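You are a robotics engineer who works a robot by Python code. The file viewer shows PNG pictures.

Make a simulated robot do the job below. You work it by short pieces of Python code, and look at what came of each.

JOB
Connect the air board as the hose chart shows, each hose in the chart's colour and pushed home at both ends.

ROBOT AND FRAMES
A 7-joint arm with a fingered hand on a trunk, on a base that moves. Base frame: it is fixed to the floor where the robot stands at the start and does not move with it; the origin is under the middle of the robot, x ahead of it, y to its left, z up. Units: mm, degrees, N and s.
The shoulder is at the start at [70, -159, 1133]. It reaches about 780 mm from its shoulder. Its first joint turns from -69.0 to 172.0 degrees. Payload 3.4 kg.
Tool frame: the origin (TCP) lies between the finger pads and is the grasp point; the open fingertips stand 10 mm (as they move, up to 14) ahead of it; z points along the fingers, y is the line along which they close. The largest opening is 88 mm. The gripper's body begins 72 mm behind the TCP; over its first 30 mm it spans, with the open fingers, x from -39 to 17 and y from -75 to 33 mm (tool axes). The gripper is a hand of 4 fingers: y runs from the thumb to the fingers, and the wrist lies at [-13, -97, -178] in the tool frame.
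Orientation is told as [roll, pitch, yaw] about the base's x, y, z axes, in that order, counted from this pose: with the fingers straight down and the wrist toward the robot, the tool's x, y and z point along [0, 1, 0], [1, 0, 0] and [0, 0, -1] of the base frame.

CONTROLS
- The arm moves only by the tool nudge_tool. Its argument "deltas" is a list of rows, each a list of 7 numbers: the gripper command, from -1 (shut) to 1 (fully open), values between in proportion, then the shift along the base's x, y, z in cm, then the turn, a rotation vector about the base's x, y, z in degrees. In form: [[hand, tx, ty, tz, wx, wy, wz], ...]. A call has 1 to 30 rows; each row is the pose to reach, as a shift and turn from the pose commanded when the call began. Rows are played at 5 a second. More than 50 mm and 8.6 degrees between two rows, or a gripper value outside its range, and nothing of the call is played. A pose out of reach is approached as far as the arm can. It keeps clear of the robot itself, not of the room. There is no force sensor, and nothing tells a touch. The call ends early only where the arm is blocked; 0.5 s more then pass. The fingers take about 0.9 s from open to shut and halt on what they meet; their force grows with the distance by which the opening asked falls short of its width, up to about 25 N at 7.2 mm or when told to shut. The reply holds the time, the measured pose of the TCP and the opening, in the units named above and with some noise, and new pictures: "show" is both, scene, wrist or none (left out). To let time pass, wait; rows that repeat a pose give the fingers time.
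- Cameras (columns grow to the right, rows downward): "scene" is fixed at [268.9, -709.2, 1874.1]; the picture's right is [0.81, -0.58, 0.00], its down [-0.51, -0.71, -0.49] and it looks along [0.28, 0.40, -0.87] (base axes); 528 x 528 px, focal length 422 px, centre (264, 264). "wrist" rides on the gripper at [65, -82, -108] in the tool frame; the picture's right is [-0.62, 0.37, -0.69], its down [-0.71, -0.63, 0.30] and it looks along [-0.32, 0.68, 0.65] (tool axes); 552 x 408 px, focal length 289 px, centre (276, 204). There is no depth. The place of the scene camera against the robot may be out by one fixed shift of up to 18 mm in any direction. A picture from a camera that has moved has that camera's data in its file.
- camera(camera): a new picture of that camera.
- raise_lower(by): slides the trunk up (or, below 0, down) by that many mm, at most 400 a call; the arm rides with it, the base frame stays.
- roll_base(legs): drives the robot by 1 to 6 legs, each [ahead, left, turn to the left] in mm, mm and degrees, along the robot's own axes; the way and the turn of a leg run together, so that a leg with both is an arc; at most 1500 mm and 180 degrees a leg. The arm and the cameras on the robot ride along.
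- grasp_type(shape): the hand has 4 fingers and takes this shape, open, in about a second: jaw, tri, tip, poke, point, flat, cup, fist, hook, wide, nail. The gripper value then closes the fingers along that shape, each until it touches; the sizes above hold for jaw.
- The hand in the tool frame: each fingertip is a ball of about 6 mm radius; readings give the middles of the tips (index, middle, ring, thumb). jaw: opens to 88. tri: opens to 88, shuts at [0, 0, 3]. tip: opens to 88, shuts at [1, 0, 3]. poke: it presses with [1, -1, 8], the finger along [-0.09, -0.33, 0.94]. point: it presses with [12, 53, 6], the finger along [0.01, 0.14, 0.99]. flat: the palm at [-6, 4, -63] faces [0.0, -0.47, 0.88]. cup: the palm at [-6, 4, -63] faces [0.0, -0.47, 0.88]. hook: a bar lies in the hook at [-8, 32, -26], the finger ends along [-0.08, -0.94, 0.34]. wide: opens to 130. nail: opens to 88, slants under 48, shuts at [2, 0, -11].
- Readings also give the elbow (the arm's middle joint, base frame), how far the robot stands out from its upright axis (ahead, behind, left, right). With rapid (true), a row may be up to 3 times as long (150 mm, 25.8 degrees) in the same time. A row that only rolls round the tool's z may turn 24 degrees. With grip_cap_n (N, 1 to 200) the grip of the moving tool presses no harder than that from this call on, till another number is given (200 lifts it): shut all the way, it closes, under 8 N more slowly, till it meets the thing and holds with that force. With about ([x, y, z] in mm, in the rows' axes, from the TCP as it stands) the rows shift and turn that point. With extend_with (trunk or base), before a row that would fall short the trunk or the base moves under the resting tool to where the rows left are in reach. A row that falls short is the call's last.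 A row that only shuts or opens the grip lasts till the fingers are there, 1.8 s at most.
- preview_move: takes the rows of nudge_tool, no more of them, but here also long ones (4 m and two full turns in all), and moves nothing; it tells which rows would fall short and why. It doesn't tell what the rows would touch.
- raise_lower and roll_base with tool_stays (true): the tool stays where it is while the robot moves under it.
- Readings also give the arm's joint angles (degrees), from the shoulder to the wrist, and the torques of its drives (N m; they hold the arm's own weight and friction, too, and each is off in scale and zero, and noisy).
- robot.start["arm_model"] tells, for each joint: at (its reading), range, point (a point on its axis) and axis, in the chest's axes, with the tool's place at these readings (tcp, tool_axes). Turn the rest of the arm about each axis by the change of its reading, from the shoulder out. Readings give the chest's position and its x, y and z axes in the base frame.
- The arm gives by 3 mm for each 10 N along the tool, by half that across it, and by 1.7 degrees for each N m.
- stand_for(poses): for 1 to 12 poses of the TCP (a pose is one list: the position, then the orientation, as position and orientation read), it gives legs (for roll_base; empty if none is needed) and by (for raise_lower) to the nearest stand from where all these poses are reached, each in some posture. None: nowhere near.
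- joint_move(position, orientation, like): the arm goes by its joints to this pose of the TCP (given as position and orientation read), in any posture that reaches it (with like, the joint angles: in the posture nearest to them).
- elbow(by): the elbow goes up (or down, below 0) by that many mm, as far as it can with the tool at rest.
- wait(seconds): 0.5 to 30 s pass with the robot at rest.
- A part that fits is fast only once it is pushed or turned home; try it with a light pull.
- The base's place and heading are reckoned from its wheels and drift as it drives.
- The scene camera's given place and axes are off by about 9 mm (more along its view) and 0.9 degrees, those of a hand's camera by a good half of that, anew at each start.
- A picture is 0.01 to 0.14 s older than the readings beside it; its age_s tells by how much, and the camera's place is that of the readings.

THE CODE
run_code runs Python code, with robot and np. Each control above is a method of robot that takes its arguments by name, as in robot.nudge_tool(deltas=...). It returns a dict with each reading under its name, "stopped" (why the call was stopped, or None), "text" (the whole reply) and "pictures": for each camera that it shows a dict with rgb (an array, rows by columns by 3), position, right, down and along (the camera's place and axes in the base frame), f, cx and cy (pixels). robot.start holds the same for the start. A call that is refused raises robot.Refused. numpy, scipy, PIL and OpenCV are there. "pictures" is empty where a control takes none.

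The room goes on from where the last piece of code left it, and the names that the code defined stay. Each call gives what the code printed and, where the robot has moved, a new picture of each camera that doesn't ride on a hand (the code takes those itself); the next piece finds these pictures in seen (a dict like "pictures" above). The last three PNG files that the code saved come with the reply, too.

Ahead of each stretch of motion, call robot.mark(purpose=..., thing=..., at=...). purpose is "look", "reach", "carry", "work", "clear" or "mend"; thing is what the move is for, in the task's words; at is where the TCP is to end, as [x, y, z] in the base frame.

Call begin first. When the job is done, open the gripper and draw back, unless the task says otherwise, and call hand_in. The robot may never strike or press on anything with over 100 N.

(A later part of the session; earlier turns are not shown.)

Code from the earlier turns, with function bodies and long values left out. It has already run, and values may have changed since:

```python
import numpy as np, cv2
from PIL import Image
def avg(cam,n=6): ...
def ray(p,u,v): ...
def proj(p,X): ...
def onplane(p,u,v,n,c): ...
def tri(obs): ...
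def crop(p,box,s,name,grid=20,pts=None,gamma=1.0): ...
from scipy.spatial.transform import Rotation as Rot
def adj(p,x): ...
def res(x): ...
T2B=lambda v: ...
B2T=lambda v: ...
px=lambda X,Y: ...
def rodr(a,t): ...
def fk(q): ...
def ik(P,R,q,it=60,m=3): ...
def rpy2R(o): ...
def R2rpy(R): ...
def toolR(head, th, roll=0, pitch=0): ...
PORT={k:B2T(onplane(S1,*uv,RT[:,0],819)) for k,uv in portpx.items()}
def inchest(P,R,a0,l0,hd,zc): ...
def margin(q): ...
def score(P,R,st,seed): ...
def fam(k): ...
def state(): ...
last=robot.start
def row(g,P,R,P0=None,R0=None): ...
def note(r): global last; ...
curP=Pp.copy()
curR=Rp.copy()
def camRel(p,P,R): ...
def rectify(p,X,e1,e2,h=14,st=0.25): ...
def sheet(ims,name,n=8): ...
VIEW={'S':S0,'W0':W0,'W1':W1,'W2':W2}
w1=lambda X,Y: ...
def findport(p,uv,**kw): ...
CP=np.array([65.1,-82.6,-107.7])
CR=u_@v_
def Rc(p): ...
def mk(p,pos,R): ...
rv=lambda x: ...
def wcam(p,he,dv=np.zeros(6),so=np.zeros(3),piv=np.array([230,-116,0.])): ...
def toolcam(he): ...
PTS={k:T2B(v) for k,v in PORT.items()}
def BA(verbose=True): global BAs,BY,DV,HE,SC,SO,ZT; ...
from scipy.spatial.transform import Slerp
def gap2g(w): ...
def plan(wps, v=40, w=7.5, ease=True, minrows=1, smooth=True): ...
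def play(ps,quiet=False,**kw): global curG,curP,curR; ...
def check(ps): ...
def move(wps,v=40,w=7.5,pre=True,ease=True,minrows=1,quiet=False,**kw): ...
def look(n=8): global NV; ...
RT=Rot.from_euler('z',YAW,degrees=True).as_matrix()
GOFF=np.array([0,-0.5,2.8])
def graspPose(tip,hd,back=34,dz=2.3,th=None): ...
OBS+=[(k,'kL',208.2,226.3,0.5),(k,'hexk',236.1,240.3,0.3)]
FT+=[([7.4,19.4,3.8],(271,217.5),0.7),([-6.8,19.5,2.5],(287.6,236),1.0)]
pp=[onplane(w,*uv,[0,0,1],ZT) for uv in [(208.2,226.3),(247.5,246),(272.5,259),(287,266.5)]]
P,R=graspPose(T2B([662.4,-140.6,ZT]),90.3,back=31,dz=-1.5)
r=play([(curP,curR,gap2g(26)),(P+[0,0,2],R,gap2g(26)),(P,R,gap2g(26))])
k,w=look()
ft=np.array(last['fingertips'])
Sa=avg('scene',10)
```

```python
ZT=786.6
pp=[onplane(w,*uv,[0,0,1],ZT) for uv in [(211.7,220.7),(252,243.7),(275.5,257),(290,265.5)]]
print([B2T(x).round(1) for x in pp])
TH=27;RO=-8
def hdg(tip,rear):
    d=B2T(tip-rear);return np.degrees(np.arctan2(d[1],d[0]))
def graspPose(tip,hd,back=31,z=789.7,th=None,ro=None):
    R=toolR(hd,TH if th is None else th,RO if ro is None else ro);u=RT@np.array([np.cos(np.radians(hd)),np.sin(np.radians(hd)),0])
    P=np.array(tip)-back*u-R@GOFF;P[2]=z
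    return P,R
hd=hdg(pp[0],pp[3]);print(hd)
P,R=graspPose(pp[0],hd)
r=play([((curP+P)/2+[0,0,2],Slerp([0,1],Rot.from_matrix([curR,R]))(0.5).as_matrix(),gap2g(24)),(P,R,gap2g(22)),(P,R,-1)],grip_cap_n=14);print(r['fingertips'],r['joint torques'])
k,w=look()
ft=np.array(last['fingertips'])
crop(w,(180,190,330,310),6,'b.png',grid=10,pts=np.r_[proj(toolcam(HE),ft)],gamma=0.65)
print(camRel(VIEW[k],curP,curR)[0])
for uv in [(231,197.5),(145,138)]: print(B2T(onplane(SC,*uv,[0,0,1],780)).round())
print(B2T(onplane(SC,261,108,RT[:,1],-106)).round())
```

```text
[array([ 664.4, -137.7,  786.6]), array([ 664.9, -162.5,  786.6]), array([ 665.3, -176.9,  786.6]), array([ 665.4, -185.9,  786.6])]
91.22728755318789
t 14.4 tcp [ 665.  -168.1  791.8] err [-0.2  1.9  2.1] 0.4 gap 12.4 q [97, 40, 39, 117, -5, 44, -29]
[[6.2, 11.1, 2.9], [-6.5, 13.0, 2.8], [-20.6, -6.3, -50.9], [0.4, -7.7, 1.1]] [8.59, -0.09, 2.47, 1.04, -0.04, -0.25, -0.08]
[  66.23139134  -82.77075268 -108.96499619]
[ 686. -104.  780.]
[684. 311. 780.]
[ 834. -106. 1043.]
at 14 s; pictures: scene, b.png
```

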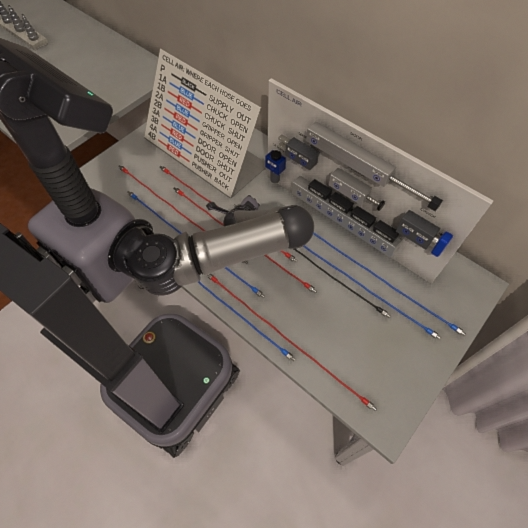

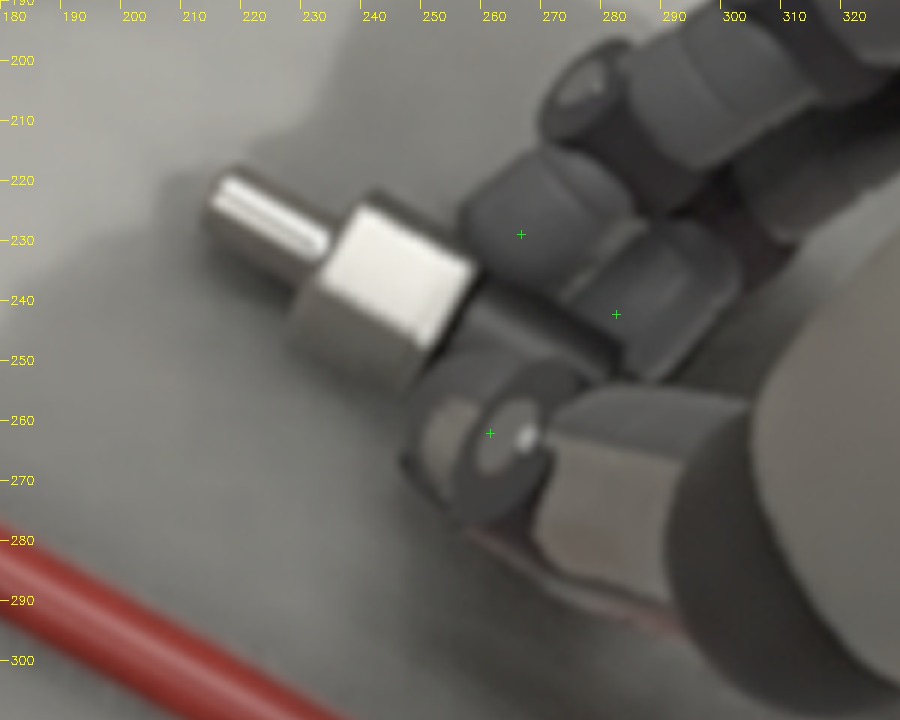

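```python
def basis(u):
    a=np.cross(u,[0,0,1.]) if abs(u[2])<0.9 else np.cross(u,[1.,0,0]);a/=np.linalg.norm(a);return a,np.cross(u,a)
SEG=[(0,2.4,0.8,3.0),(0.8,3.0,12.5,3.0),(12.5,7.3,23.7,7.3),(23.7,6.6,38.6,6.6)]
def plugdraw(im,cam,tip,u,box,s,col=(0,255,0)):
    a,b=basis(u);t=np.linspace(0,2*np.pi,40)
    f=lambda X:np.round((proj(cam,X)-box[:2])*s*16).astype(np.int32)
    for s0,r0,s1,r1 in SEG:
        pts=np.r_[tip-s0*u+r0*(np.cos(t)[:,None]*a+np.sin(t)[:,None]*b),tip-s1*u+r1*(np.cos(t)[:,None]*a+np.sin(t)[:,None]*b)]
        h=cv2.convexHull(f(pts));cv2.polylines(im,[h],True,col,1,cv2.LINE_AA,4)
    return im
def toolpose(p):
    # tool pose implied by the (uncorrected) camera pose of a picture
    R=Rc(p)@CR.T;return p['position']-R@CP,R
def showplug(cam,tip,u,name,s=10,m=(14,14),gamma=0.7,extra=None,half=None):
    c=proj(cam,tip-14*u);h=half or (48,38);box=(int(c[0]-h[0]),int(c[1]-h[1]),int(c[0]+h[0]),int(c[1]+h[1]))
    im=crop(cam,box,s,None,grid=10,gamma=gamma,pts=extra)
    plugdraw(im,cam,tip,u,np.array(box),s)
    if name: Image.fromarray(im).save(name)
    return im
def onTable(cam,tipuv,rearuv,z=None):
    A=onplane(cam,*tipuv,[0,0,1],z or ZT);B=onplane(cam,*rearuv,[0,0,1],z or ZT);u=(A-B)/np.linalg.norm(A-B);return A,u
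tip,u=onTable(w,(216.5,221.5),(254.5,243.5))
showplug(w,tip,u,'a.png')
P_,R_=toolpose(VIEW[k]);tT=R_.T@(tip-P_);uT=R_.T@u;print(tT.round(1),uT.round(3),B2T(tip).round(1),B2T(u).round(3),B2T(P_).round(1))
def balld(tT,uT,ft):
    out=[]
    for i in (0,1,3):
        d=np.array(ft[i])-tT;s=-d@uT;out.append((round(s,1),round(np.linalg.norm(d+s*uT),1)))
    return out
print(balld(tT,uT,last['fingertips']))
```

```text
[26.3  2.5 19. ] [0.889 0.001 0.459] [ 667.1 -137.5  786.6] [-0.013  1.     0.   ] [ 664.4 -169.7  791. ]
[(np.float64(25.2), np.float64(10.0)), (np.float64(36.6), np.float64(10.6)), (np.float64(31.2), np.float64(10.9))]
at 14 s; pictures: a.png
```

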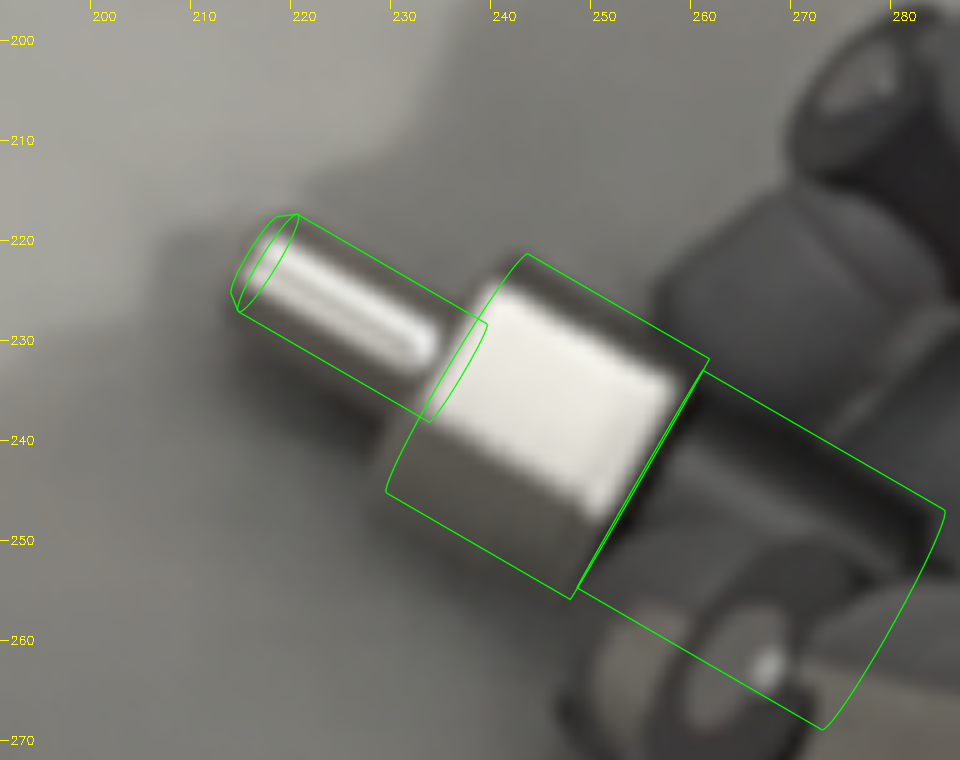

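```python
AV=RT[:,0]
def align(a,b):
    c=np.cross(a,b);s=np.linalg.norm(c)
    return np.eye(3) if s<1e-9 else Rot.from_rotvec(c/s*np.arctan2(s,a@b)).as_matrix()
def insPose(port,off,roll,tT,uT,d=(0,0)):
    R=toolR(0,TH,roll);R=align(R@uT,AV)@R
    X=np.array(port)+T2B([-off,d[0],d[1]])
    return X-R@tT,R
P,R=insPose(PTS['sup'],20,10,tT,uT)
robot.mark(purpose='carry',thing='black hose plug to SUPPLY OUT',at=[float(x) for x in P])
r=move([(curP+[0,0,22],curR,-1),(P-25*AV,Slerp([0,1],Rot.from_matrix([curR,R]))(0.88).as_matrix(),-1),(P,R,-1)],v=25)
print(r['fingertips'],r['joint torques'])
k,w=look()
P_,R_=toolpose(VIEW[k]);print(B2T(P_-curP).round(2))
showplug(w,P_+R_@tT,R_@uT,'b.png')
crop(w,(0,0,552,408),2,'a.png',grid=20,pts=proj(w,[PTS[k] for k in PORT]))
```

```text
t 17.8 tcp [ 741.3 -182.   893.2] err [-0.5  1.6  1.1] 0.3 gap 0.0 q [96, 21, 69, 93, 67, 95, 0]
[[7.4, 3.0, 3.2], [-8.2, 3.0, 1.9], [-21.1, -4.6, -55.3], [-0.7, 2.2, 2.3]] [12.46, -0.22, 4.97, -1.13, -0.28, 0.32, -0.02]
[-0.66  0.45 -0.01]
at 18 s; pictures: scene, b.png, a.png
```

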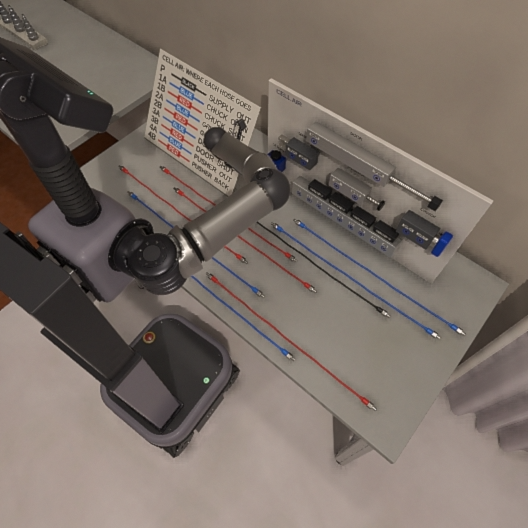

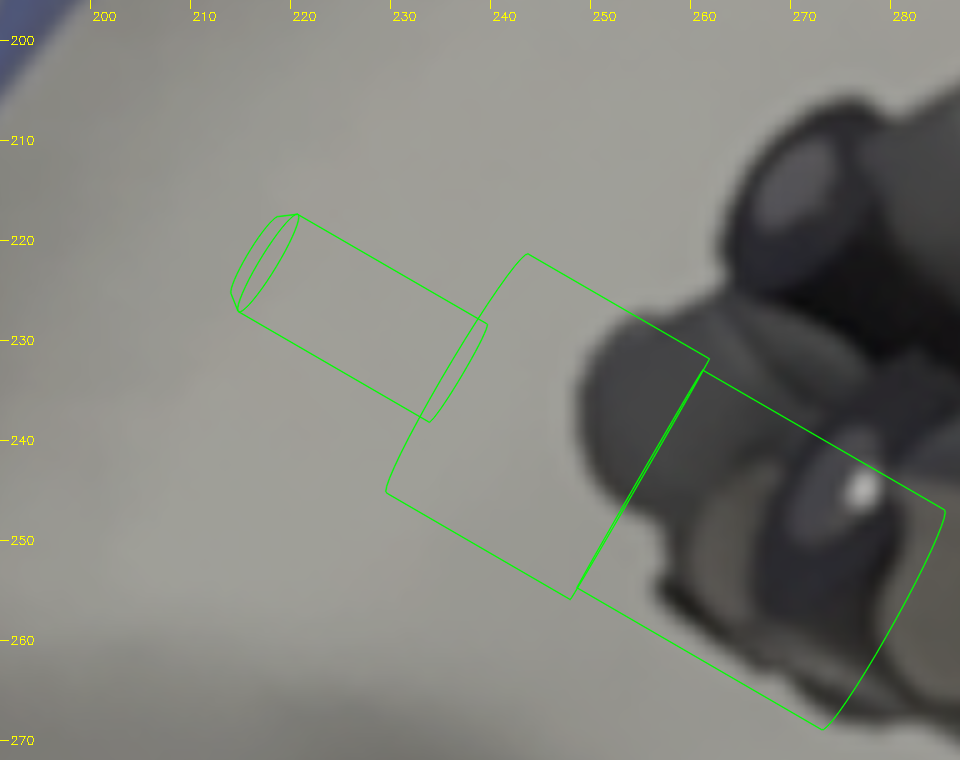

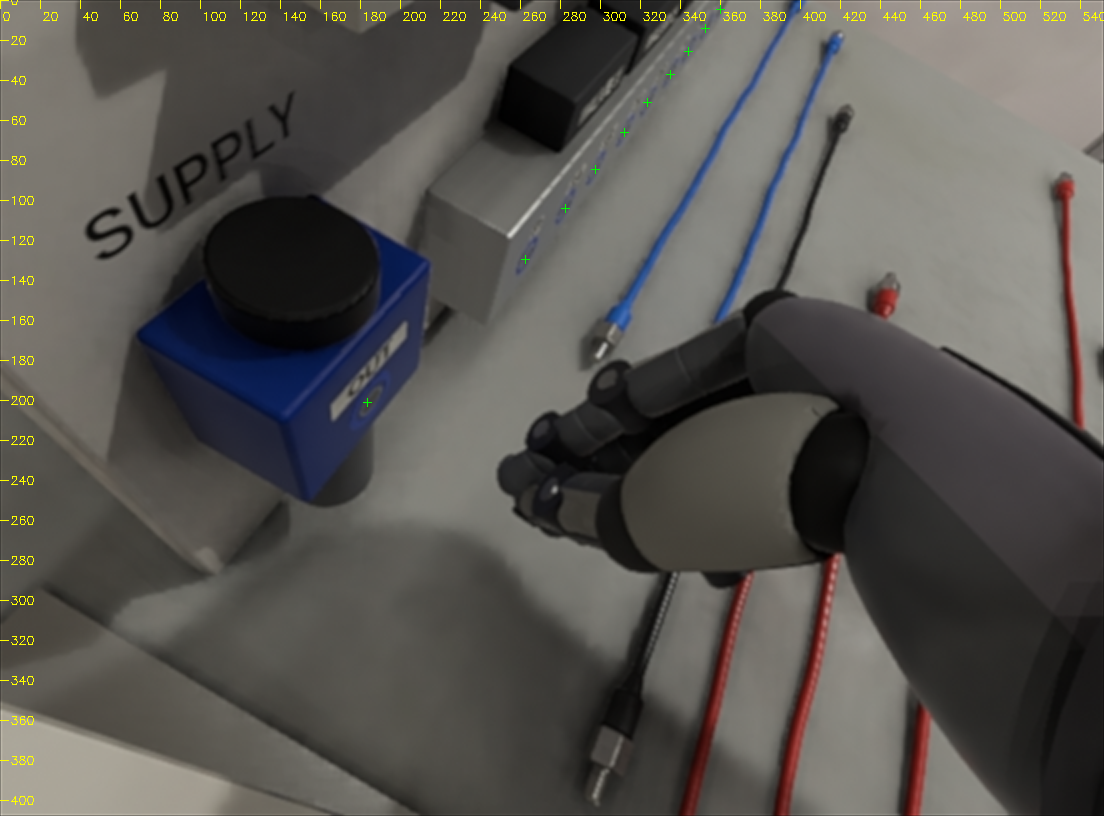

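```python
tc=toolcam(HE)
for x in (-28,-21,-14): print(x,onplane(tc,361,286,[1,0,0],x).round(1))
print('index joints',[onplane(tc,*uv,[1,0,0],13).round(1) for uv in [(270,217),(303,190),(385,158)]])
print('thumb joint',onplane(tc,274,245,[1,0,0],7).round(1),onplane(tc,308,260,[1,0,0],0).round(1))
crop(w,(235,140,435,310),6,'a.png',grid=10,gamma=0.5)
sh=[]
for kk in ['sup','P']:
    q,e=findport(w,proj(w,PTS[kk]),a=B2T(PTS[kk])[0],show=sh);print(kk,q,proj(w,PTS[kk]),e)
    OBS.append((k,kk,*q,0.3))
for kk,uv in {'b4L':(298,179)}.items(): print(proj(w,PTS[kk]))
crop(w,(270,300,350,408),8,'b.png',grid=10,gamma=0.7)
BA()
```

```text
-28 [-28.   -5.9 -37.6]
-21 [-21.  -12.  -42.9]
-14 [-14.  -18.1 -48.2]
index joints [array([13. ,  9.7, -6.6]), array([ 13. ,  23.4, -23.2]), array([ 13. ,  19.8, -67.4])]
thumb joint [  7.   -6.  -12.8] [ -0.  -13.3 -30.9]
sup [185.75524928 200.50831629] [183.72746828 201.18977698] 0.09220902621746063
P [263.4143796  128.05261132] [262.47269015 129.61425622] 0.21633358299732208
[296.62699405 180.73378506]
cost 28.2 n 124 scene [ 11.29  10.93 -10.99   0.36  -0.6    0.97] HE [-0.44  3.06 -0.46 -0.02 -0.08 -0.16] +- [0.47 0.59 0.97 0.18 0.14 0.12] ZT 787.4 1.4 yaw 15.06 SO [-0.7  2.8  0.4]
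  W0 [-0.    0.02  0.16  0.02 -0.04  0.01]
  W1 [-0.18 -0.14 -0.05 -0.03  0.04 -0.01]
  W2 [ 0.41  0.18 -0.17  0.03 -0.01 -0.02]
  W3 [-0.59  0.12  0.11 -0.02  0.01  0.03]
  W4 [ 0.41 -0.41  0.23 -0.01 -0.02 -0.01]
  W8 [-0.1   0.18 -0.25  0.03  0.01 -0.  ]
{'1A': [792.8, -334.3, 852.0], '1B': [792.7, -370.3, 851.9], '2A': [792.7, -410.2, 852.0], '2B': [792.7, -446.3, 852.0], '3A': [792.7, -486.0, 852.0], '3B': [792.7, -522.0, 852.0], '4A': [792.6, -562.1, 852.0], '4B': [792.6, -598.2, 851.9], 'P': [792.8, -294.8, 852.0], 'cL': [792.7, -631.9, 967.9], 'cR': [792.7, -672.2, 967.9], 'dL': [795.4, -319.4, 1079.5], 'dR': [795.2, -510.4, 1079.5], 'gL': [792.6, -259.4, 986.6], 'gR': [792.6, -297.1, 986.6], 'pL': [794.6, -410.5, 974.2], 'pR': [794.6, -470.9, 974.2], 'sup': [793.0, -185.4, 887.6]}
{'P': [0.7, 0.7, 0.9], '4B': [1.3, 0.9, 0.9], 'sup': [0.7, 0.5, 0.8], 'dR': [2.2, 1.5, 1.6]}
at 18 s; pictures: a.png, b.png
```

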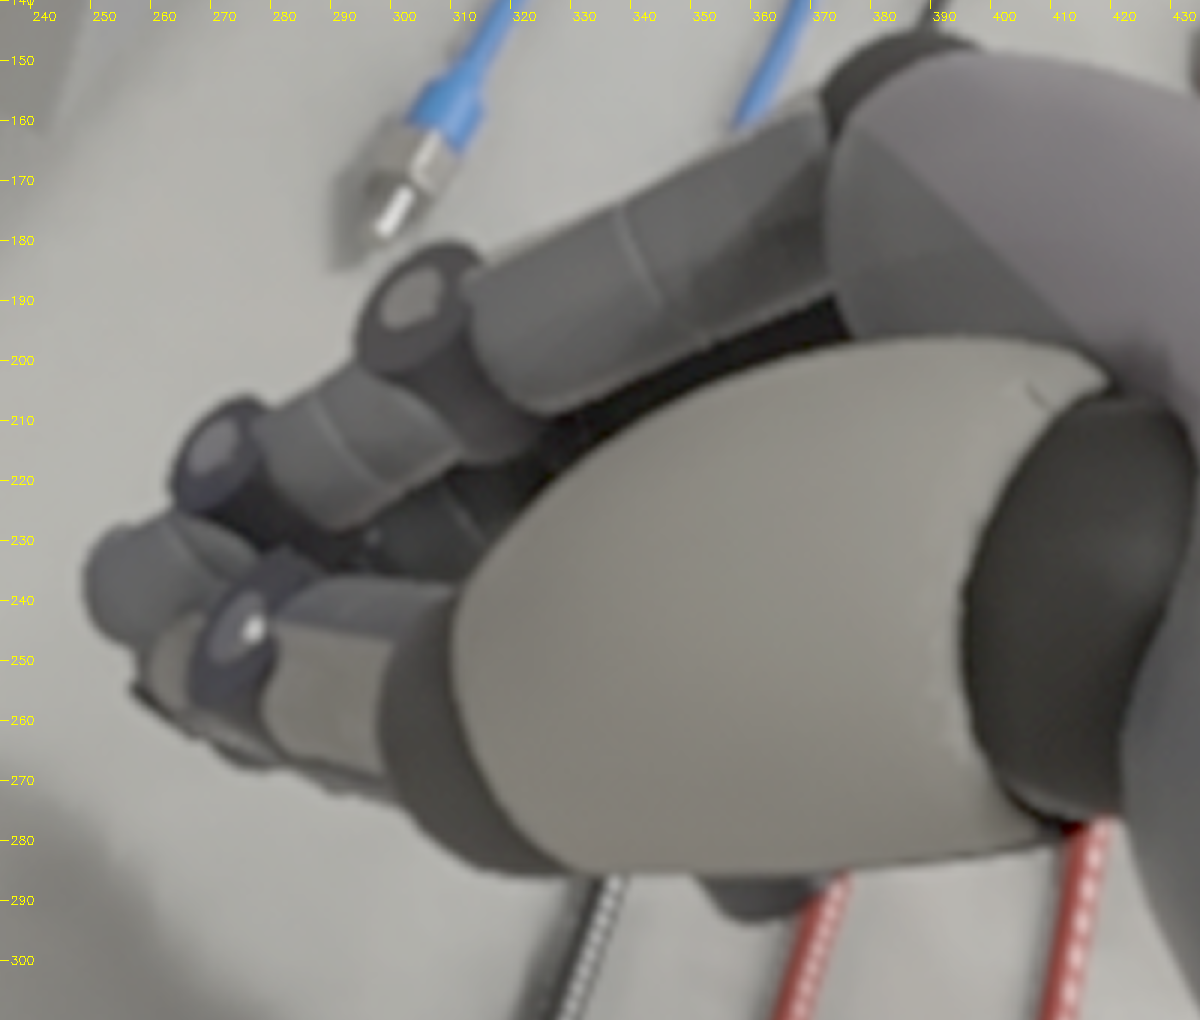

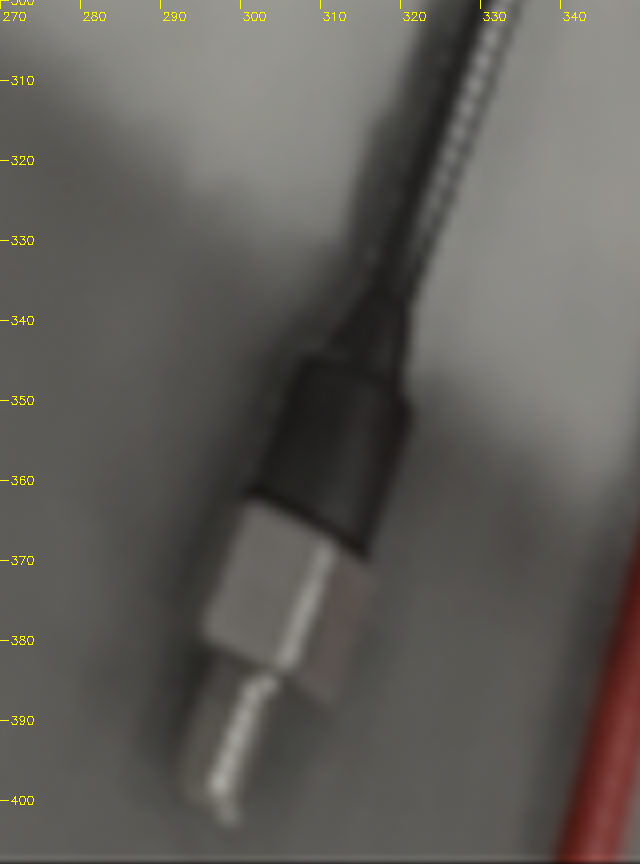

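```python
ZT=787.2
w=wcam(VIEW[k],HE,DV[k])
tip,u=onTable(w,(296.5,400.5),(318.5,337));hd=hdg(tip,tip-u);print(B2T(tip),hd)
TH=35;RO=-3
P,R=graspPose(tip,hd,z=830)
robot.mark(purpose='mend',thing='left plug of the black hose: pick up again with a two-finger pinch',at=[float(P[0]),float(P[1]),789.])
r=move([(P,R,0.2)],v=30)
r=note(robot.grasp_type(shape='tip'));curG=1.0;print(r['fingertips'])
k,w=look()
showplug(w,tip,u,'b.png',s=8)
crop(w,(150,130,450,380),4,'a.png',grid=20,gamma=0.6,pts=proj(toolcam(HE),r['fingertips']))
```

```text
[ 665.89037197 -138.12238674  787.2       ] 90.56576112830555
t 21.1 tcp [ 666.6 -171.4  828.3] err [-0.  -0.6 -1.7] 0.1 gap 52.5 q [97, 49, 45, 119, -1, 33, -32]
[[-0.6, 49.7, 1.5], [-6.5, -2.9, -38.3], [-21.3, -5.9, -46.5], [1.1, -49.9, 0.8]]
at 22 s; pictures: scene, b.png, a.png
```

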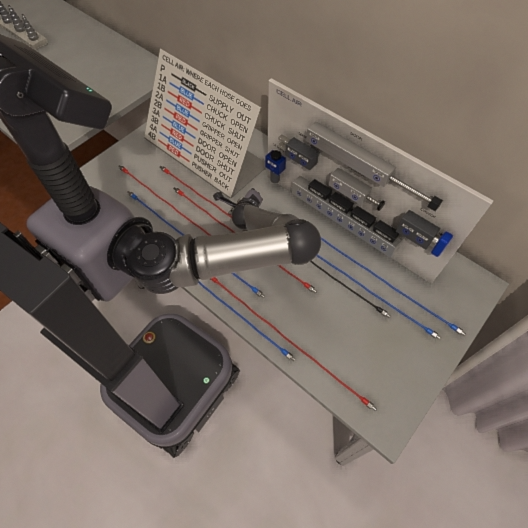

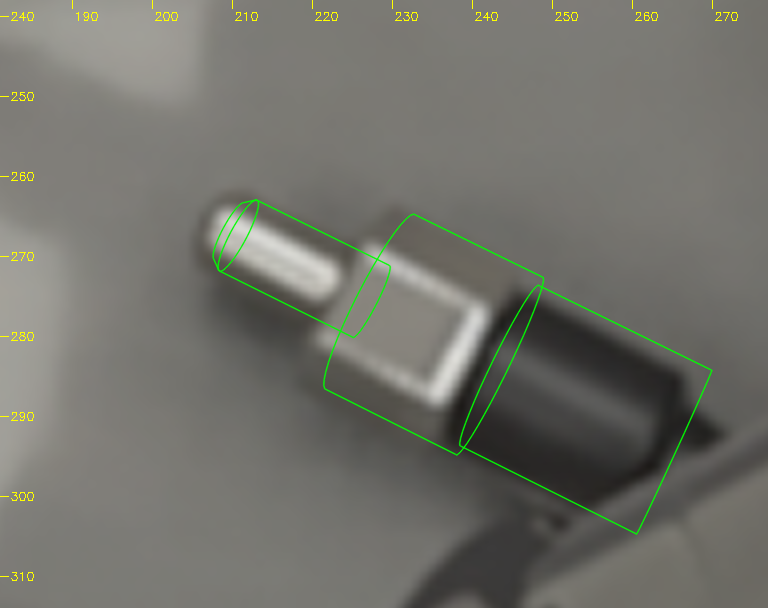

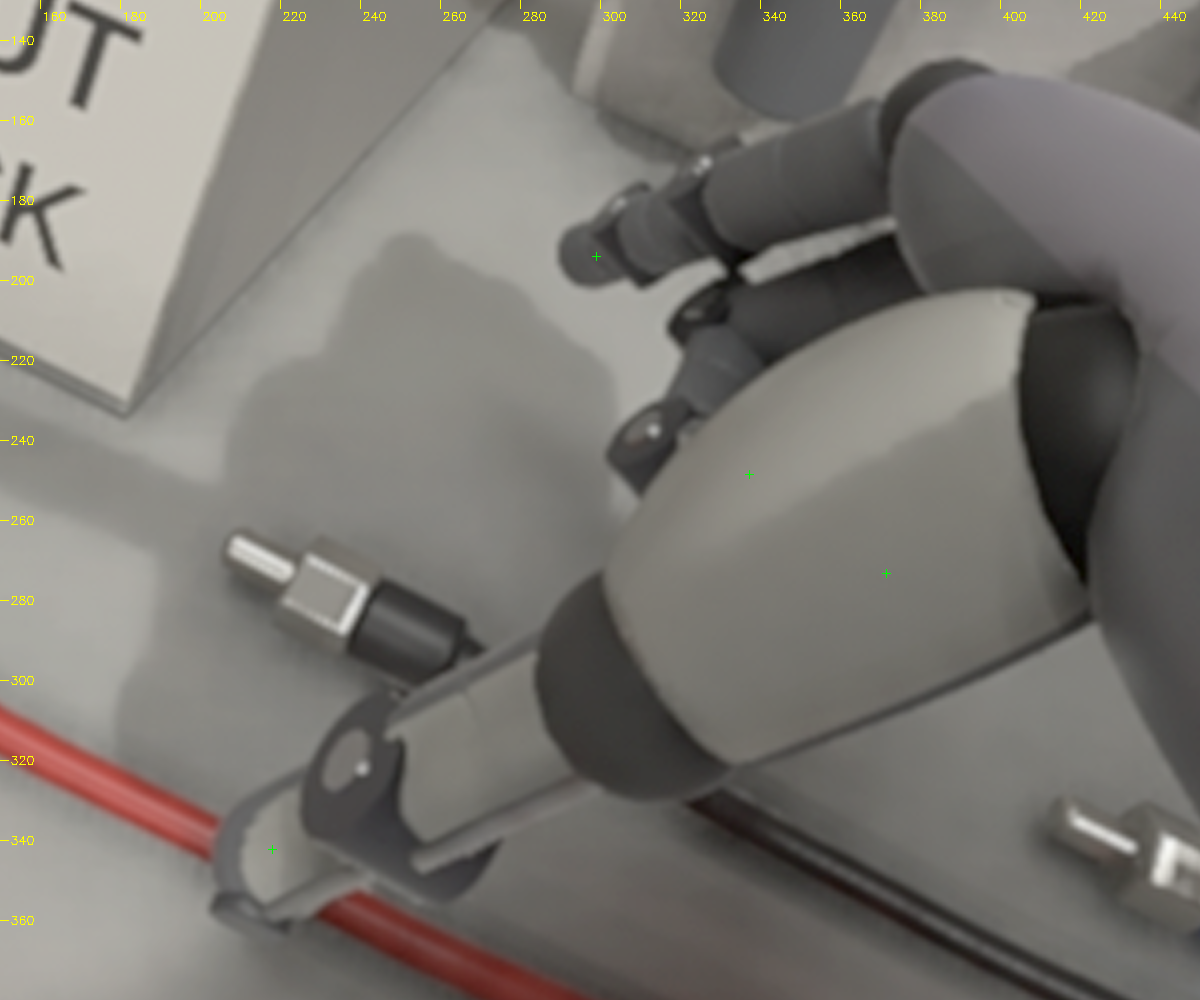

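```python
tip,u=onTable(w,(207.8,266.2),(264.5,293.8));hd=hdg(tip,tip-u);print(B2T(tip),hd)
GOFF=np.array([0.3,0.3,2.5])
P,R=graspPose(tip,hd,z=788.0,back=30.5)
r=move([(P+[0,0,22],R,gap2g(26)),(P+[0,0,8],R,gap2g(24)),(P,R,gap2g(24))],v=12);print(r['fingertips'],r['joint torques'])
k,w=look()
P_,R_=toolpose(VIEW[k]);print(B2T(P_-curP).round(2),[B2T(P_+R_@np.array(f)).round(1) for f in r['fingertips']])
showplug(w,tip,u,'b.png',s=8,half=(60,50),extra=proj(toolcam(HE),r['fingertips']))
```

```text
[ 665.70200411 -136.93440645  787.2       ] 90.97926124134804
t 23.6 tcp [ 666.1 -168.   789.7] err [0.3 1.1 1.7] 0.4 gap 21.0 q [88, 47, 48, 113, -9, 32, -28]
[[0.7, 9.5, 1.6], [-7.5, -2.8, -42.0], [-21.5, -6.7, -48.3], [0.2, -11.2, 0.7]] [8.78, 0.86, 3.36, 0.73, -0.2, 0.14, -0.09]
[-0.57  1.75  2.11] [array([ 674.8, -165.7,  789.7]), array([ 661.5, -197.9,  819.8]), array([ 658. , -213. ,  816.7]), array([ 654.1, -167. ,  789.1])]
at 24 s; pictures: scene, b.png
```

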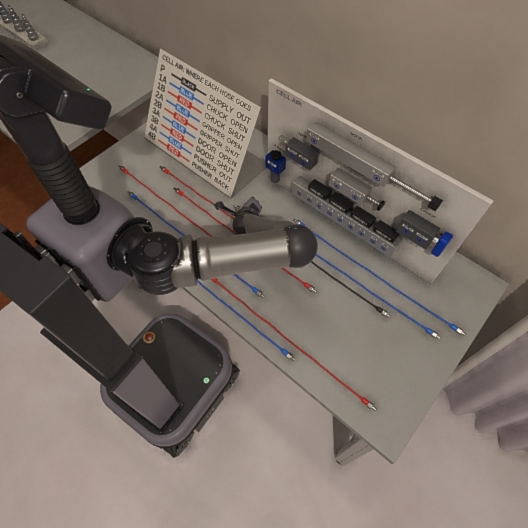

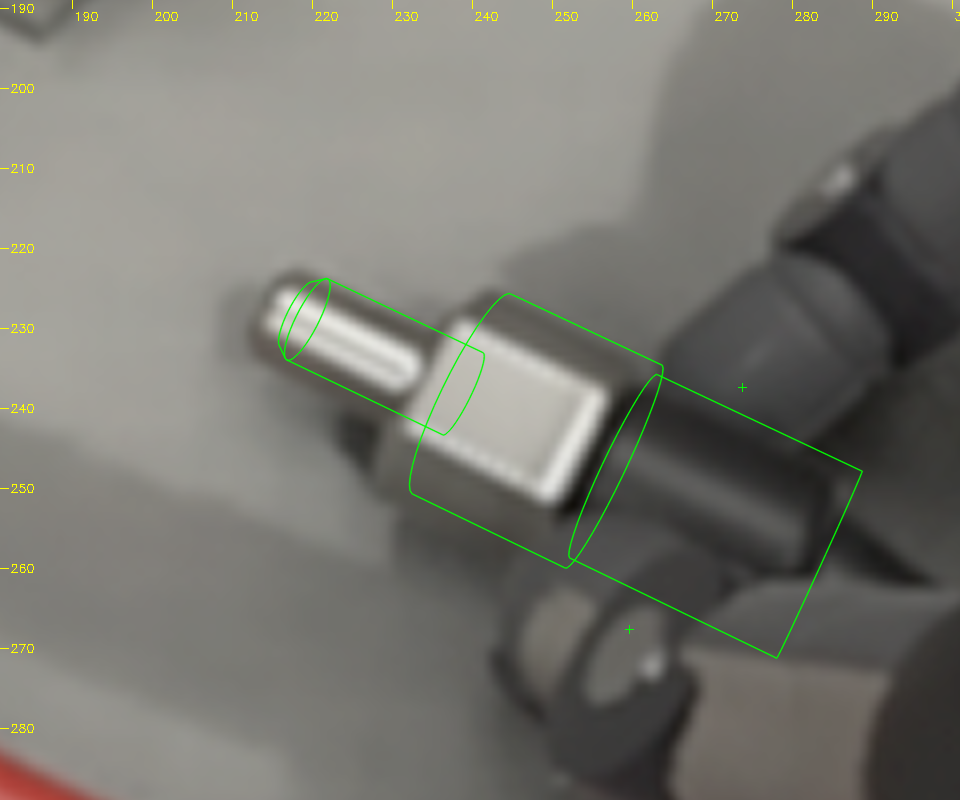

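```python
r=play([(curP,curR,-0.2),(curP,curR,-0.2)]);print(r['fingertips'],r['joint torques'])
k,w=look()
P_,R_=toolpose(VIEW[k]);print(B2T(P_-curP).round(2),[B2T(P_+R_@np.array(f)).round(1) for f in r['fingertips']])
showplug(w,tip,u,'b.png',s=8,half=(60,50),extra=proj(toolcam(HE),r['fingertips']))
```

```text
t 25.0 tcp [ 666.1 -168.4  791.7] err [0.3 0.7 3.7] 0.4 gap 38.0 q [89, 47, 48, 113, -9, 32, -28]
[[-0.1, 23.3, 4.3], [-8.0, -3.2, -38.7], [-21.5, -5.6, -44.4], [0.8, -28.0, 2.5]] [7.55, 0.61, 1.48, 0.54, 0.1, 0.01, -0.33]
[-0.5   0.68  2.74] [array([ 688.8, -165.7,  788.4]), array([ 661.2, -197.5,  817.4]), array([ 659.2, -211.8,  814.1]), array([ 637.4, -166.8,  787.7])]
at 25 s; pictures: scene, b.png
```

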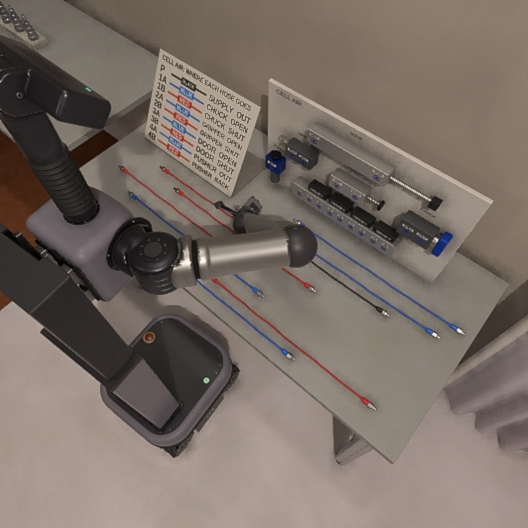

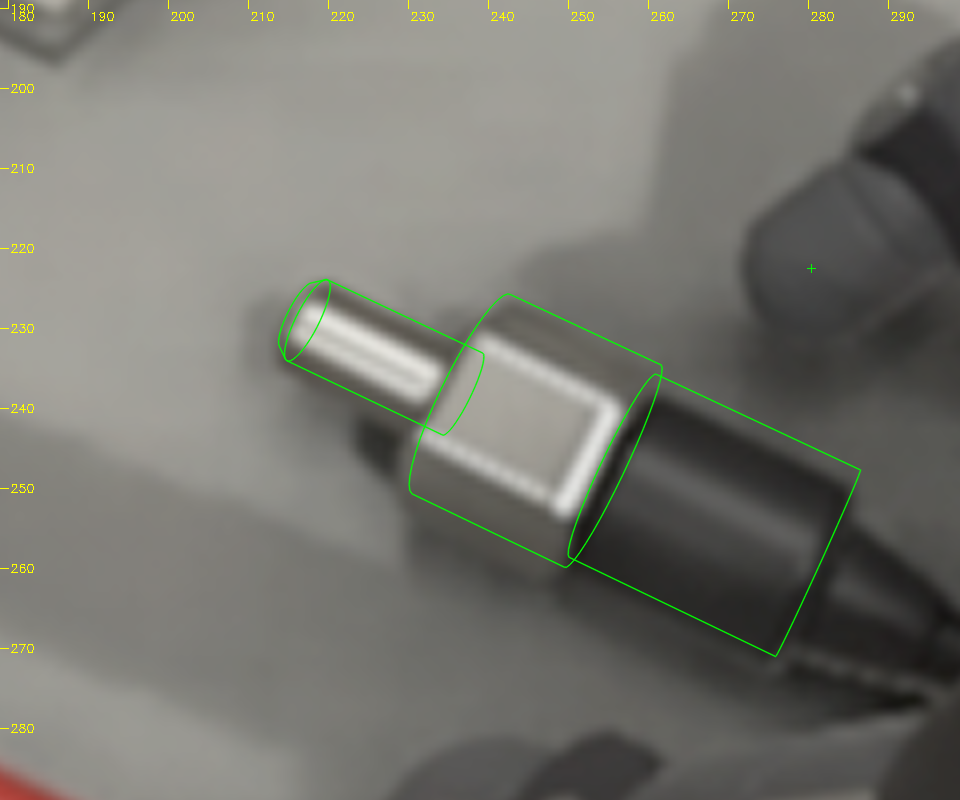

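```python
r=play([(curP,curR,-1)],grip_cap_n=16);print(r['fingertips'],r['joint torques'])
k,w=look()
P_,R_=toolpose(VIEW[k]);print(B2T(P_-curP).round(2),[B2T(P_+R_@np.array(f)).round(1) for f in r['fingertips']])
showplug(w,tip,u,'a.png',s=8,half=(60,50),extra=proj(toolcam(HE),r['fingertips']))
k0,w0=k,w
tT=R_.T@(tip-P_);uT=R_.T@u
robot.mark(purpose='carry',thing='black hose plug to SUPPLY OUT',at=[float(x) for x in insPose(PTS['sup'],20,10,tT,uT)[0]])
r=move([(curP+[0,0,25],curR,-1)],v=10);print(r['fingertips'],r['joint torques'])
k,w=look()
P_,R_=toolpose(VIEW[k])
showplug(w,P_+R_@tT,R_@uT,'b.png',s=8,half=(60,50),extra=proj(toolcam(HE),r['fingertips']))
```

```text
t 27.0 tcp [ 666.  -168.7  790.1] err [0.2 0.4 2.1] 0.3 gap 4.8 q [88, 47, 48, 113, -9, 32, -28]
[[0.4, 4.5, 4.1], [-6.9, -2.8, -44.3], [-21.4, -6.1, -50.9], [2.5, -15.4, 2.5]] [8.08, 1.02, 2.84, -0.01, -0.1, 0.25, -0.12]
[-0.52  0.56  1.84] [array([ 669.9, -165.8,  787. ]), array([ 661.3, -199.9,  821.7]), array([ 658.5, -215.6,  818.6]), array([ 649.9, -165.3,  788.4])]
t 28.2 tcp [ 666.5 -168.2  813.1] err [0.6 0.9 0.1] 0.2 gap 3.2 q [94, 48, 46, 116, -5, 33, -30]
[[0.4, 4.5, 4.1], [-6.5, -1.9, -50.4], [-20.9, -3.9, -54.6], [2.5, -15.0, 3.3]] [10.51, 0.37, 4.14, 0.84, -0.23, -0.02, -0.07]
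at 28 s; pictures: scene, a.png, b.png
```

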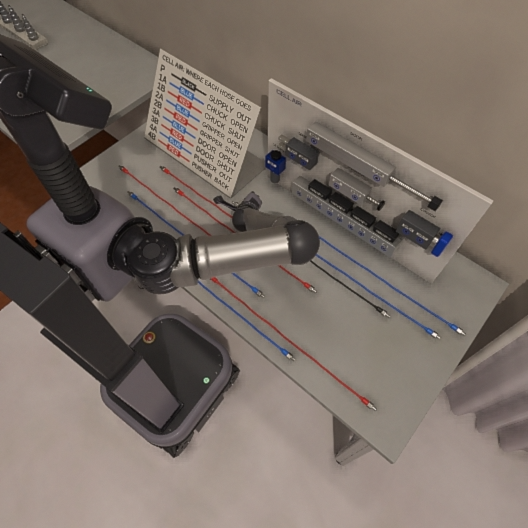

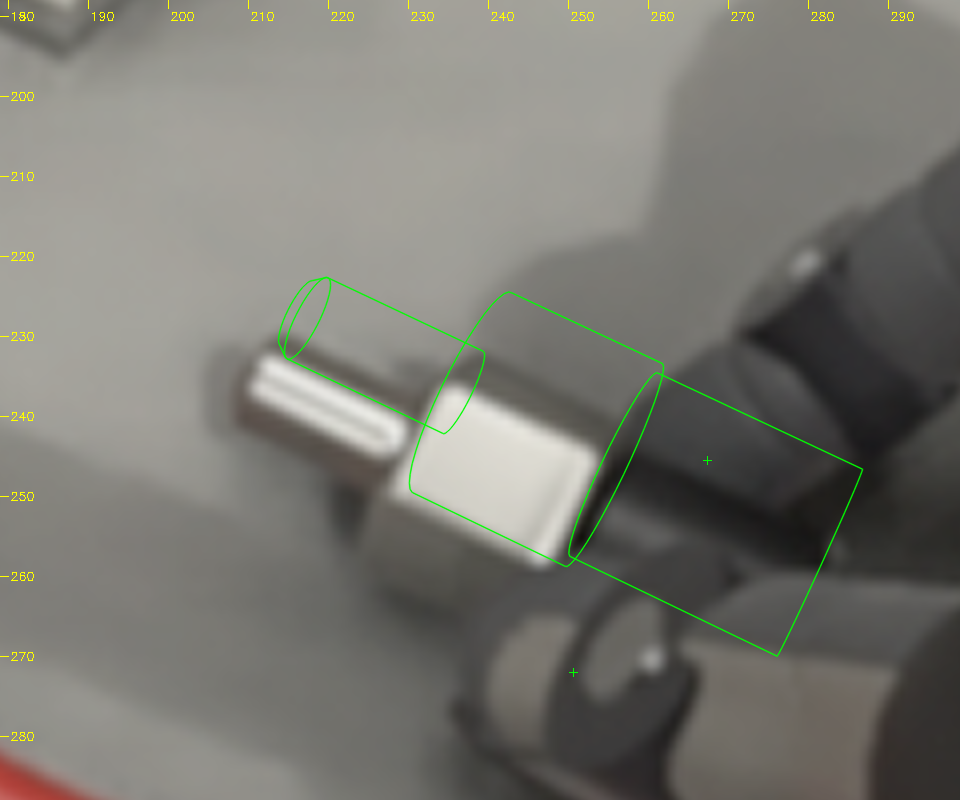

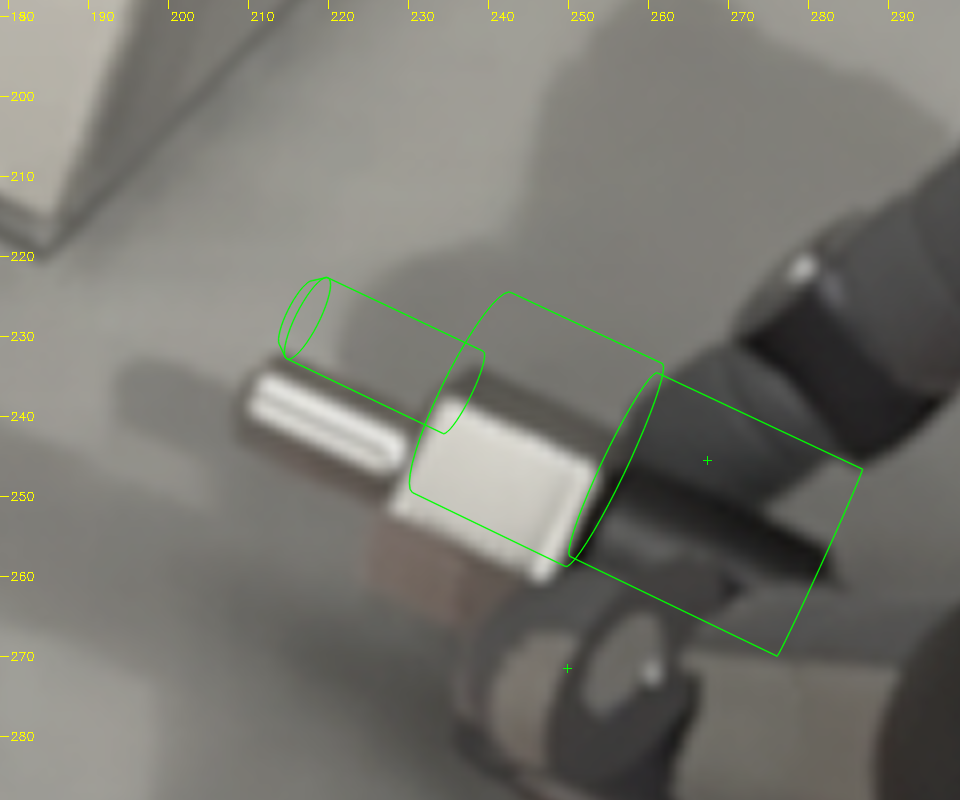

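```python
tip0,u0=onTable(w0,(210.3,235.2),(249,256));P_,R_=toolpose(VIEW[k0]);tT0=R_.T@(tip0-P_);uT0=R_.T@u0
def balld(tT,uT,ft):
    out=[]
    for i in (0,3):
        d=np.array(ft[i])-tT;s=-d@uT;out.append((round(float(s),1),round(float(np.linalg.norm(d+s*uT)),1)))
    return out
print(tT0.round(1),uT0.round(3),balld(tT0,uT0,last['fingertips']))
tT,uT=tT0,uT0
P,R=insPose(PTS['sup'],20,10,tT,uT)
r=move([(P-25*AV,Slerp([0,1],Rot.from_matrix([curR,R]))(0.88).as_matrix(),-1),(P,R,-1)],v=25)
print(r['fingertips'],r['joint torques'])
k,w=look()
P_,R_=toolpose(VIEW[k]);print(B2T(P_-curP).round(2))
showplug(w,P_+R_@tT,R_@uT,'b.png',s=8,half=(60,50),extra=proj(toolcam(HE),r['fingertips']))
crop(w,(0,0,552,408),2,'a.png',grid=20,pts=proj(w,[PTS[k] for k in PORT]))
```

```text
[24.2 -5.5 20.1] [0.812 0.052 0.581] [(28.1, 11.6), (27.9, 8.1)]
t 31.4 tcp [ 742.2 -192.4  889.1] err [0.2 0.4 0.5] 0.2 gap 5.6 q [88, 26, 73, 100, 50, 98, 5]
[[0.4, 4.5, 4.1], [-6.5, -1.9, -50.4], [-20.9, -3.9, -54.6], [3.6, -15.1, 2.9]] [12.81, -0.1, 5.02, -0.11, -0.44, 0.18, -0.05]
[-1.09  1.01 -0.36]
at 31 s; pictures: scene, b.png, a.png
```

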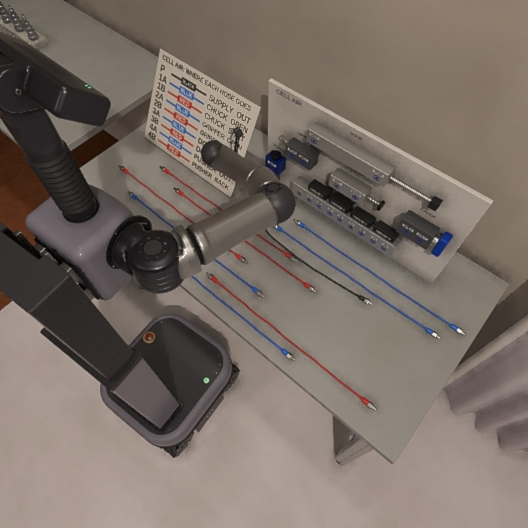

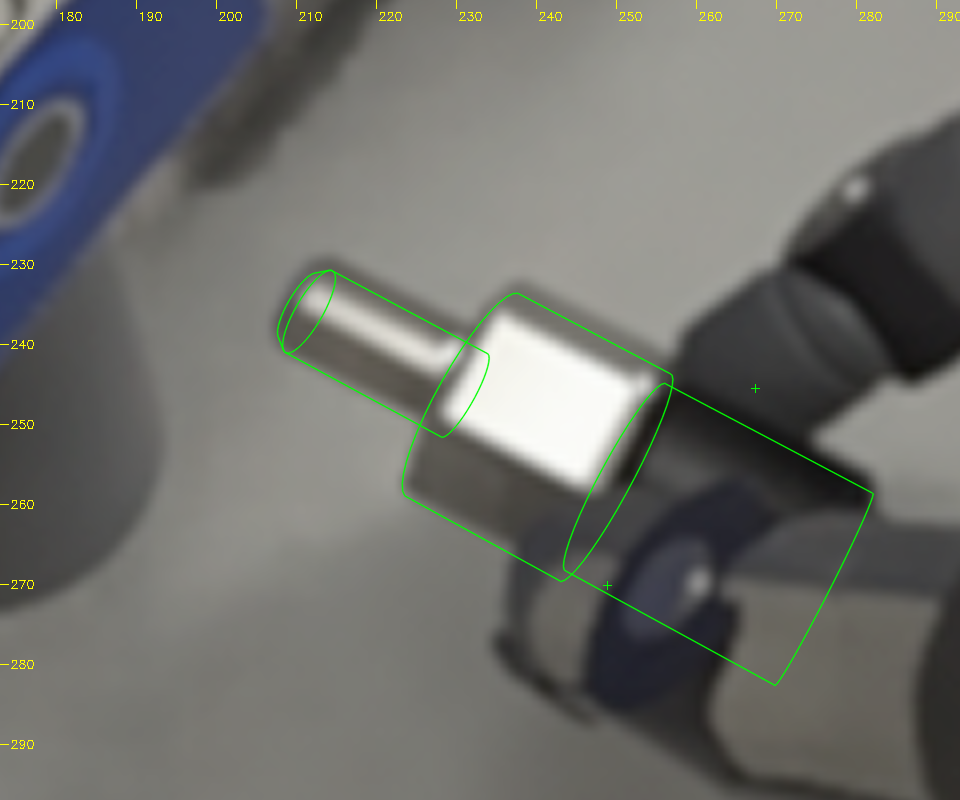

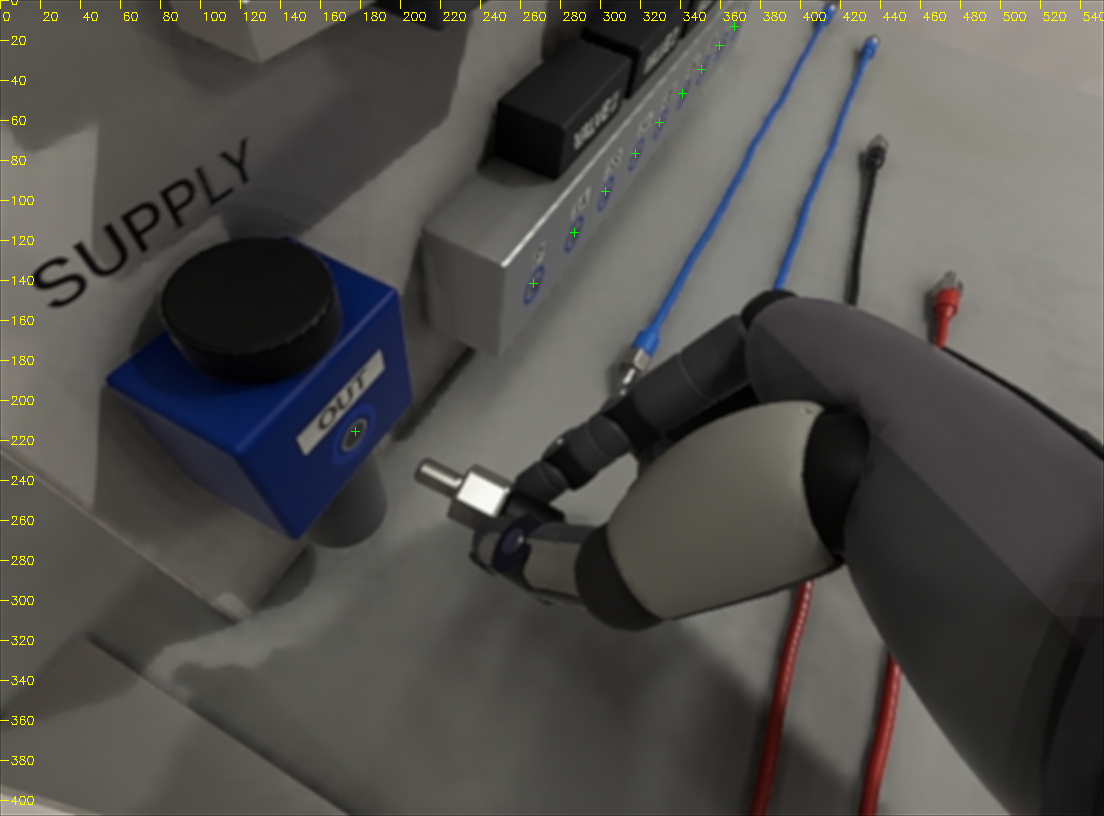

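```python
def patch(cam,tip,u,s0=-5,s1=26,h=10,st=0.2):
    v=tip-12*u-cam['position'];n=np.cross(u,v);n/=np.linalg.norm(n)
    S,T=np.meshgrid(np.arange(s0,s1,st),np.arange(-h,h+.01,st))
    uv=(proj(cam,tip-S[...,None]*u+T[...,None]*n)-0.5).astype(np.float32)
    g=cv2.remap(cam['rgb'].astype(np.float32).mean(2),uv[...,0],uv[...,1],cv2.INTER_CUBIC)
    return cv2.GaussianBlur(np.sqrt(np.maximum(g,0)),(0,0),1.2),S,T,n
def fitplug(cam,tip,u,it=3,fixtip=False,rng=2.5):
    # corrects a plug pose across the line of sight only (depth kept)
    tip=tip.copy();u=u.copy()
    for i in range(it):
        g,S,T,n=patch(cam,tip,u);gt,gs=np.gradient(g)
        if not fixtip:
            t=T[:,0];pr=gt[:,(S[0]>2)&(S[0]<8)].mean(1);c=np.arange(-rng,rng,0.05)
            e1=-np.interp(c-3.1,t,pr);e2=np.interp(c+3.1,t,pr)
            t0=c[np.argmax(np.minimum(e1,e2)+0.25*(np.clip(e1,None,.08)+np.clip(e2,None,.08)))]
            pr=gs[(abs(t-t0)<2.2)].mean(0);m=abs(S[0]+0.5)<rng+0.5;sE=S[0][m][np.argmin(pr[m])]
            tip=tip+t0*n-(sE+0.35)*u
            g,S,T,n=patch(cam,tip,u);gt,gs=np.gradient(g)
        m=((S>2.5)&(S<8)&(abs(T)<4))|((S>13.5)&(S<20)&(abs(T)<6))
        m=m&(abs(gs)<0.35*abs(gt))
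        dl=-np.sum(gs[m]*gt[m])/np.sum(gt[m]**2)     # dT/dS of the edges
        u=u-dl*n;u/=np.linalg.norm(u)
    return tip,u
def toTable(cam,tip,u):
    return onTable(cam,proj(cam,tip),proj(cam,tip-20*u))
tip0,u0=toTable(w0,*fitplug(w0,tip0,u0));P0_,R0_=toolpose(VIEW[k0]);tT0=R0_.T@(tip0-P0_);uT0=R0_.T@u0
print(tT0.round(1),uT0.round(3),balld(tT0,uT0,last['fingertips']))
tp,uu=fitplug(w,P_+R_@tT0,R_@uT0);tT=R_.T@(tp-P_);uT=R_.T@uu
print(tT.round(1),uT.round(3),balld(tT,uT,last['fingertips']))
Image.fromarray(np.hstack([showplug(w0,tip0,u0,None,s=8,half=(36,32)),showplug(w,tp,uu,None,s=8,half=(36,32))])).save('a.png')
sh=[]
for kk in ['sup','P','1A','1B']:
    q,e=findport(w,proj(w,PTS[kk]),a=B2T(PTS[kk])[0],show=sh);print(kk,(q-proj(w,PTS[kk])).round(1),round(e,2))
    OBS.append((k,kk,*q,0.25))
BA()
```

```text
[24.6 -5.6 20.4] [ 0.815 -0.003  0.579] [(29.2, 10.1), (27.2, 9.8)]
[24.9 -5.1 20.2] [0.822 0.015 0.57 ] [(29.2, 10.1), (27.5, 9.8)]
sup [-0.2  1.9] 0.06
P [0.6 1.3] 0.31
1A [0.3 1.5] 0.27
1B [0.6 1.6] 0.19
cost 30.6 n 132 scene [ 12.09  10.56 -11.74   0.4   -0.56   0.98] HE [-0.21  3.18 -0.3   0.02 -0.16 -0.17] +- [0.44 0.54 0.92 0.16 0.13 0.12] ZT 787.4 1.4 yaw 15.04 SO [-0.5  2.6  0.4]
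  W0 [-0.    0.01  0.17  0.01 -0.04  0.01]
  W1 [-0.18 -0.15 -0.13 -0.02  0.04 -0.03]
  W14 [ 0.44 -0.44  0.15 -0.03 -0.04  0.05]
  W2 [ 0.35  0.23 -0.25  0.03 -0.   -0.01]
  W3 [-0.7   0.18  0.08 -0.01  0.01  0.03]
  W4 [ 0.3  -0.29  0.21 -0.01 -0.02 -0.01]
  W8 [-0.29  0.43 -0.2   0.03  0.03 -0.03]
{'1A': [792.5, -333.7, 851.8], '1B': [792.4, -369.8, 851.8], '2A': [792.4, -409.7, 851.8], '2B': [792.4, -445.8, 851.8], '3A': [792.3, -485.6, 851.8], '3B': [792.3, -521.5, 851.8], '4A': [792.2, -561.7, 851.8], '4B': [792.2, -597.7, 851.8], 'P': [792.6, -294.7, 851.8], 'cL': [792.4, -631.6, 967.7], 'cR': [792.4, -671.8, 967.7], 'dL': [795.0, -319.4, 1079.5], 'dR': [794.7, -510.3, 1079.5], 'gL': [792.5, -259.2, 986.3], 'gR': [792.4, -296.8, 986.3], 'pL': [794.1, -410.4, 974.4], 'pR': [794.0, -470.7, 974.4], 'sup': [792.9, -185.1, 887.5]}
{'P': [0.6, 0.6, 0.8], '4B': [1.1, 0.8, 0.8], 'sup': [0.6, 0.4, 0.7], 'dR': [2.1, 1.4, 1.6]}
at 31 s; pictures: a.png
```

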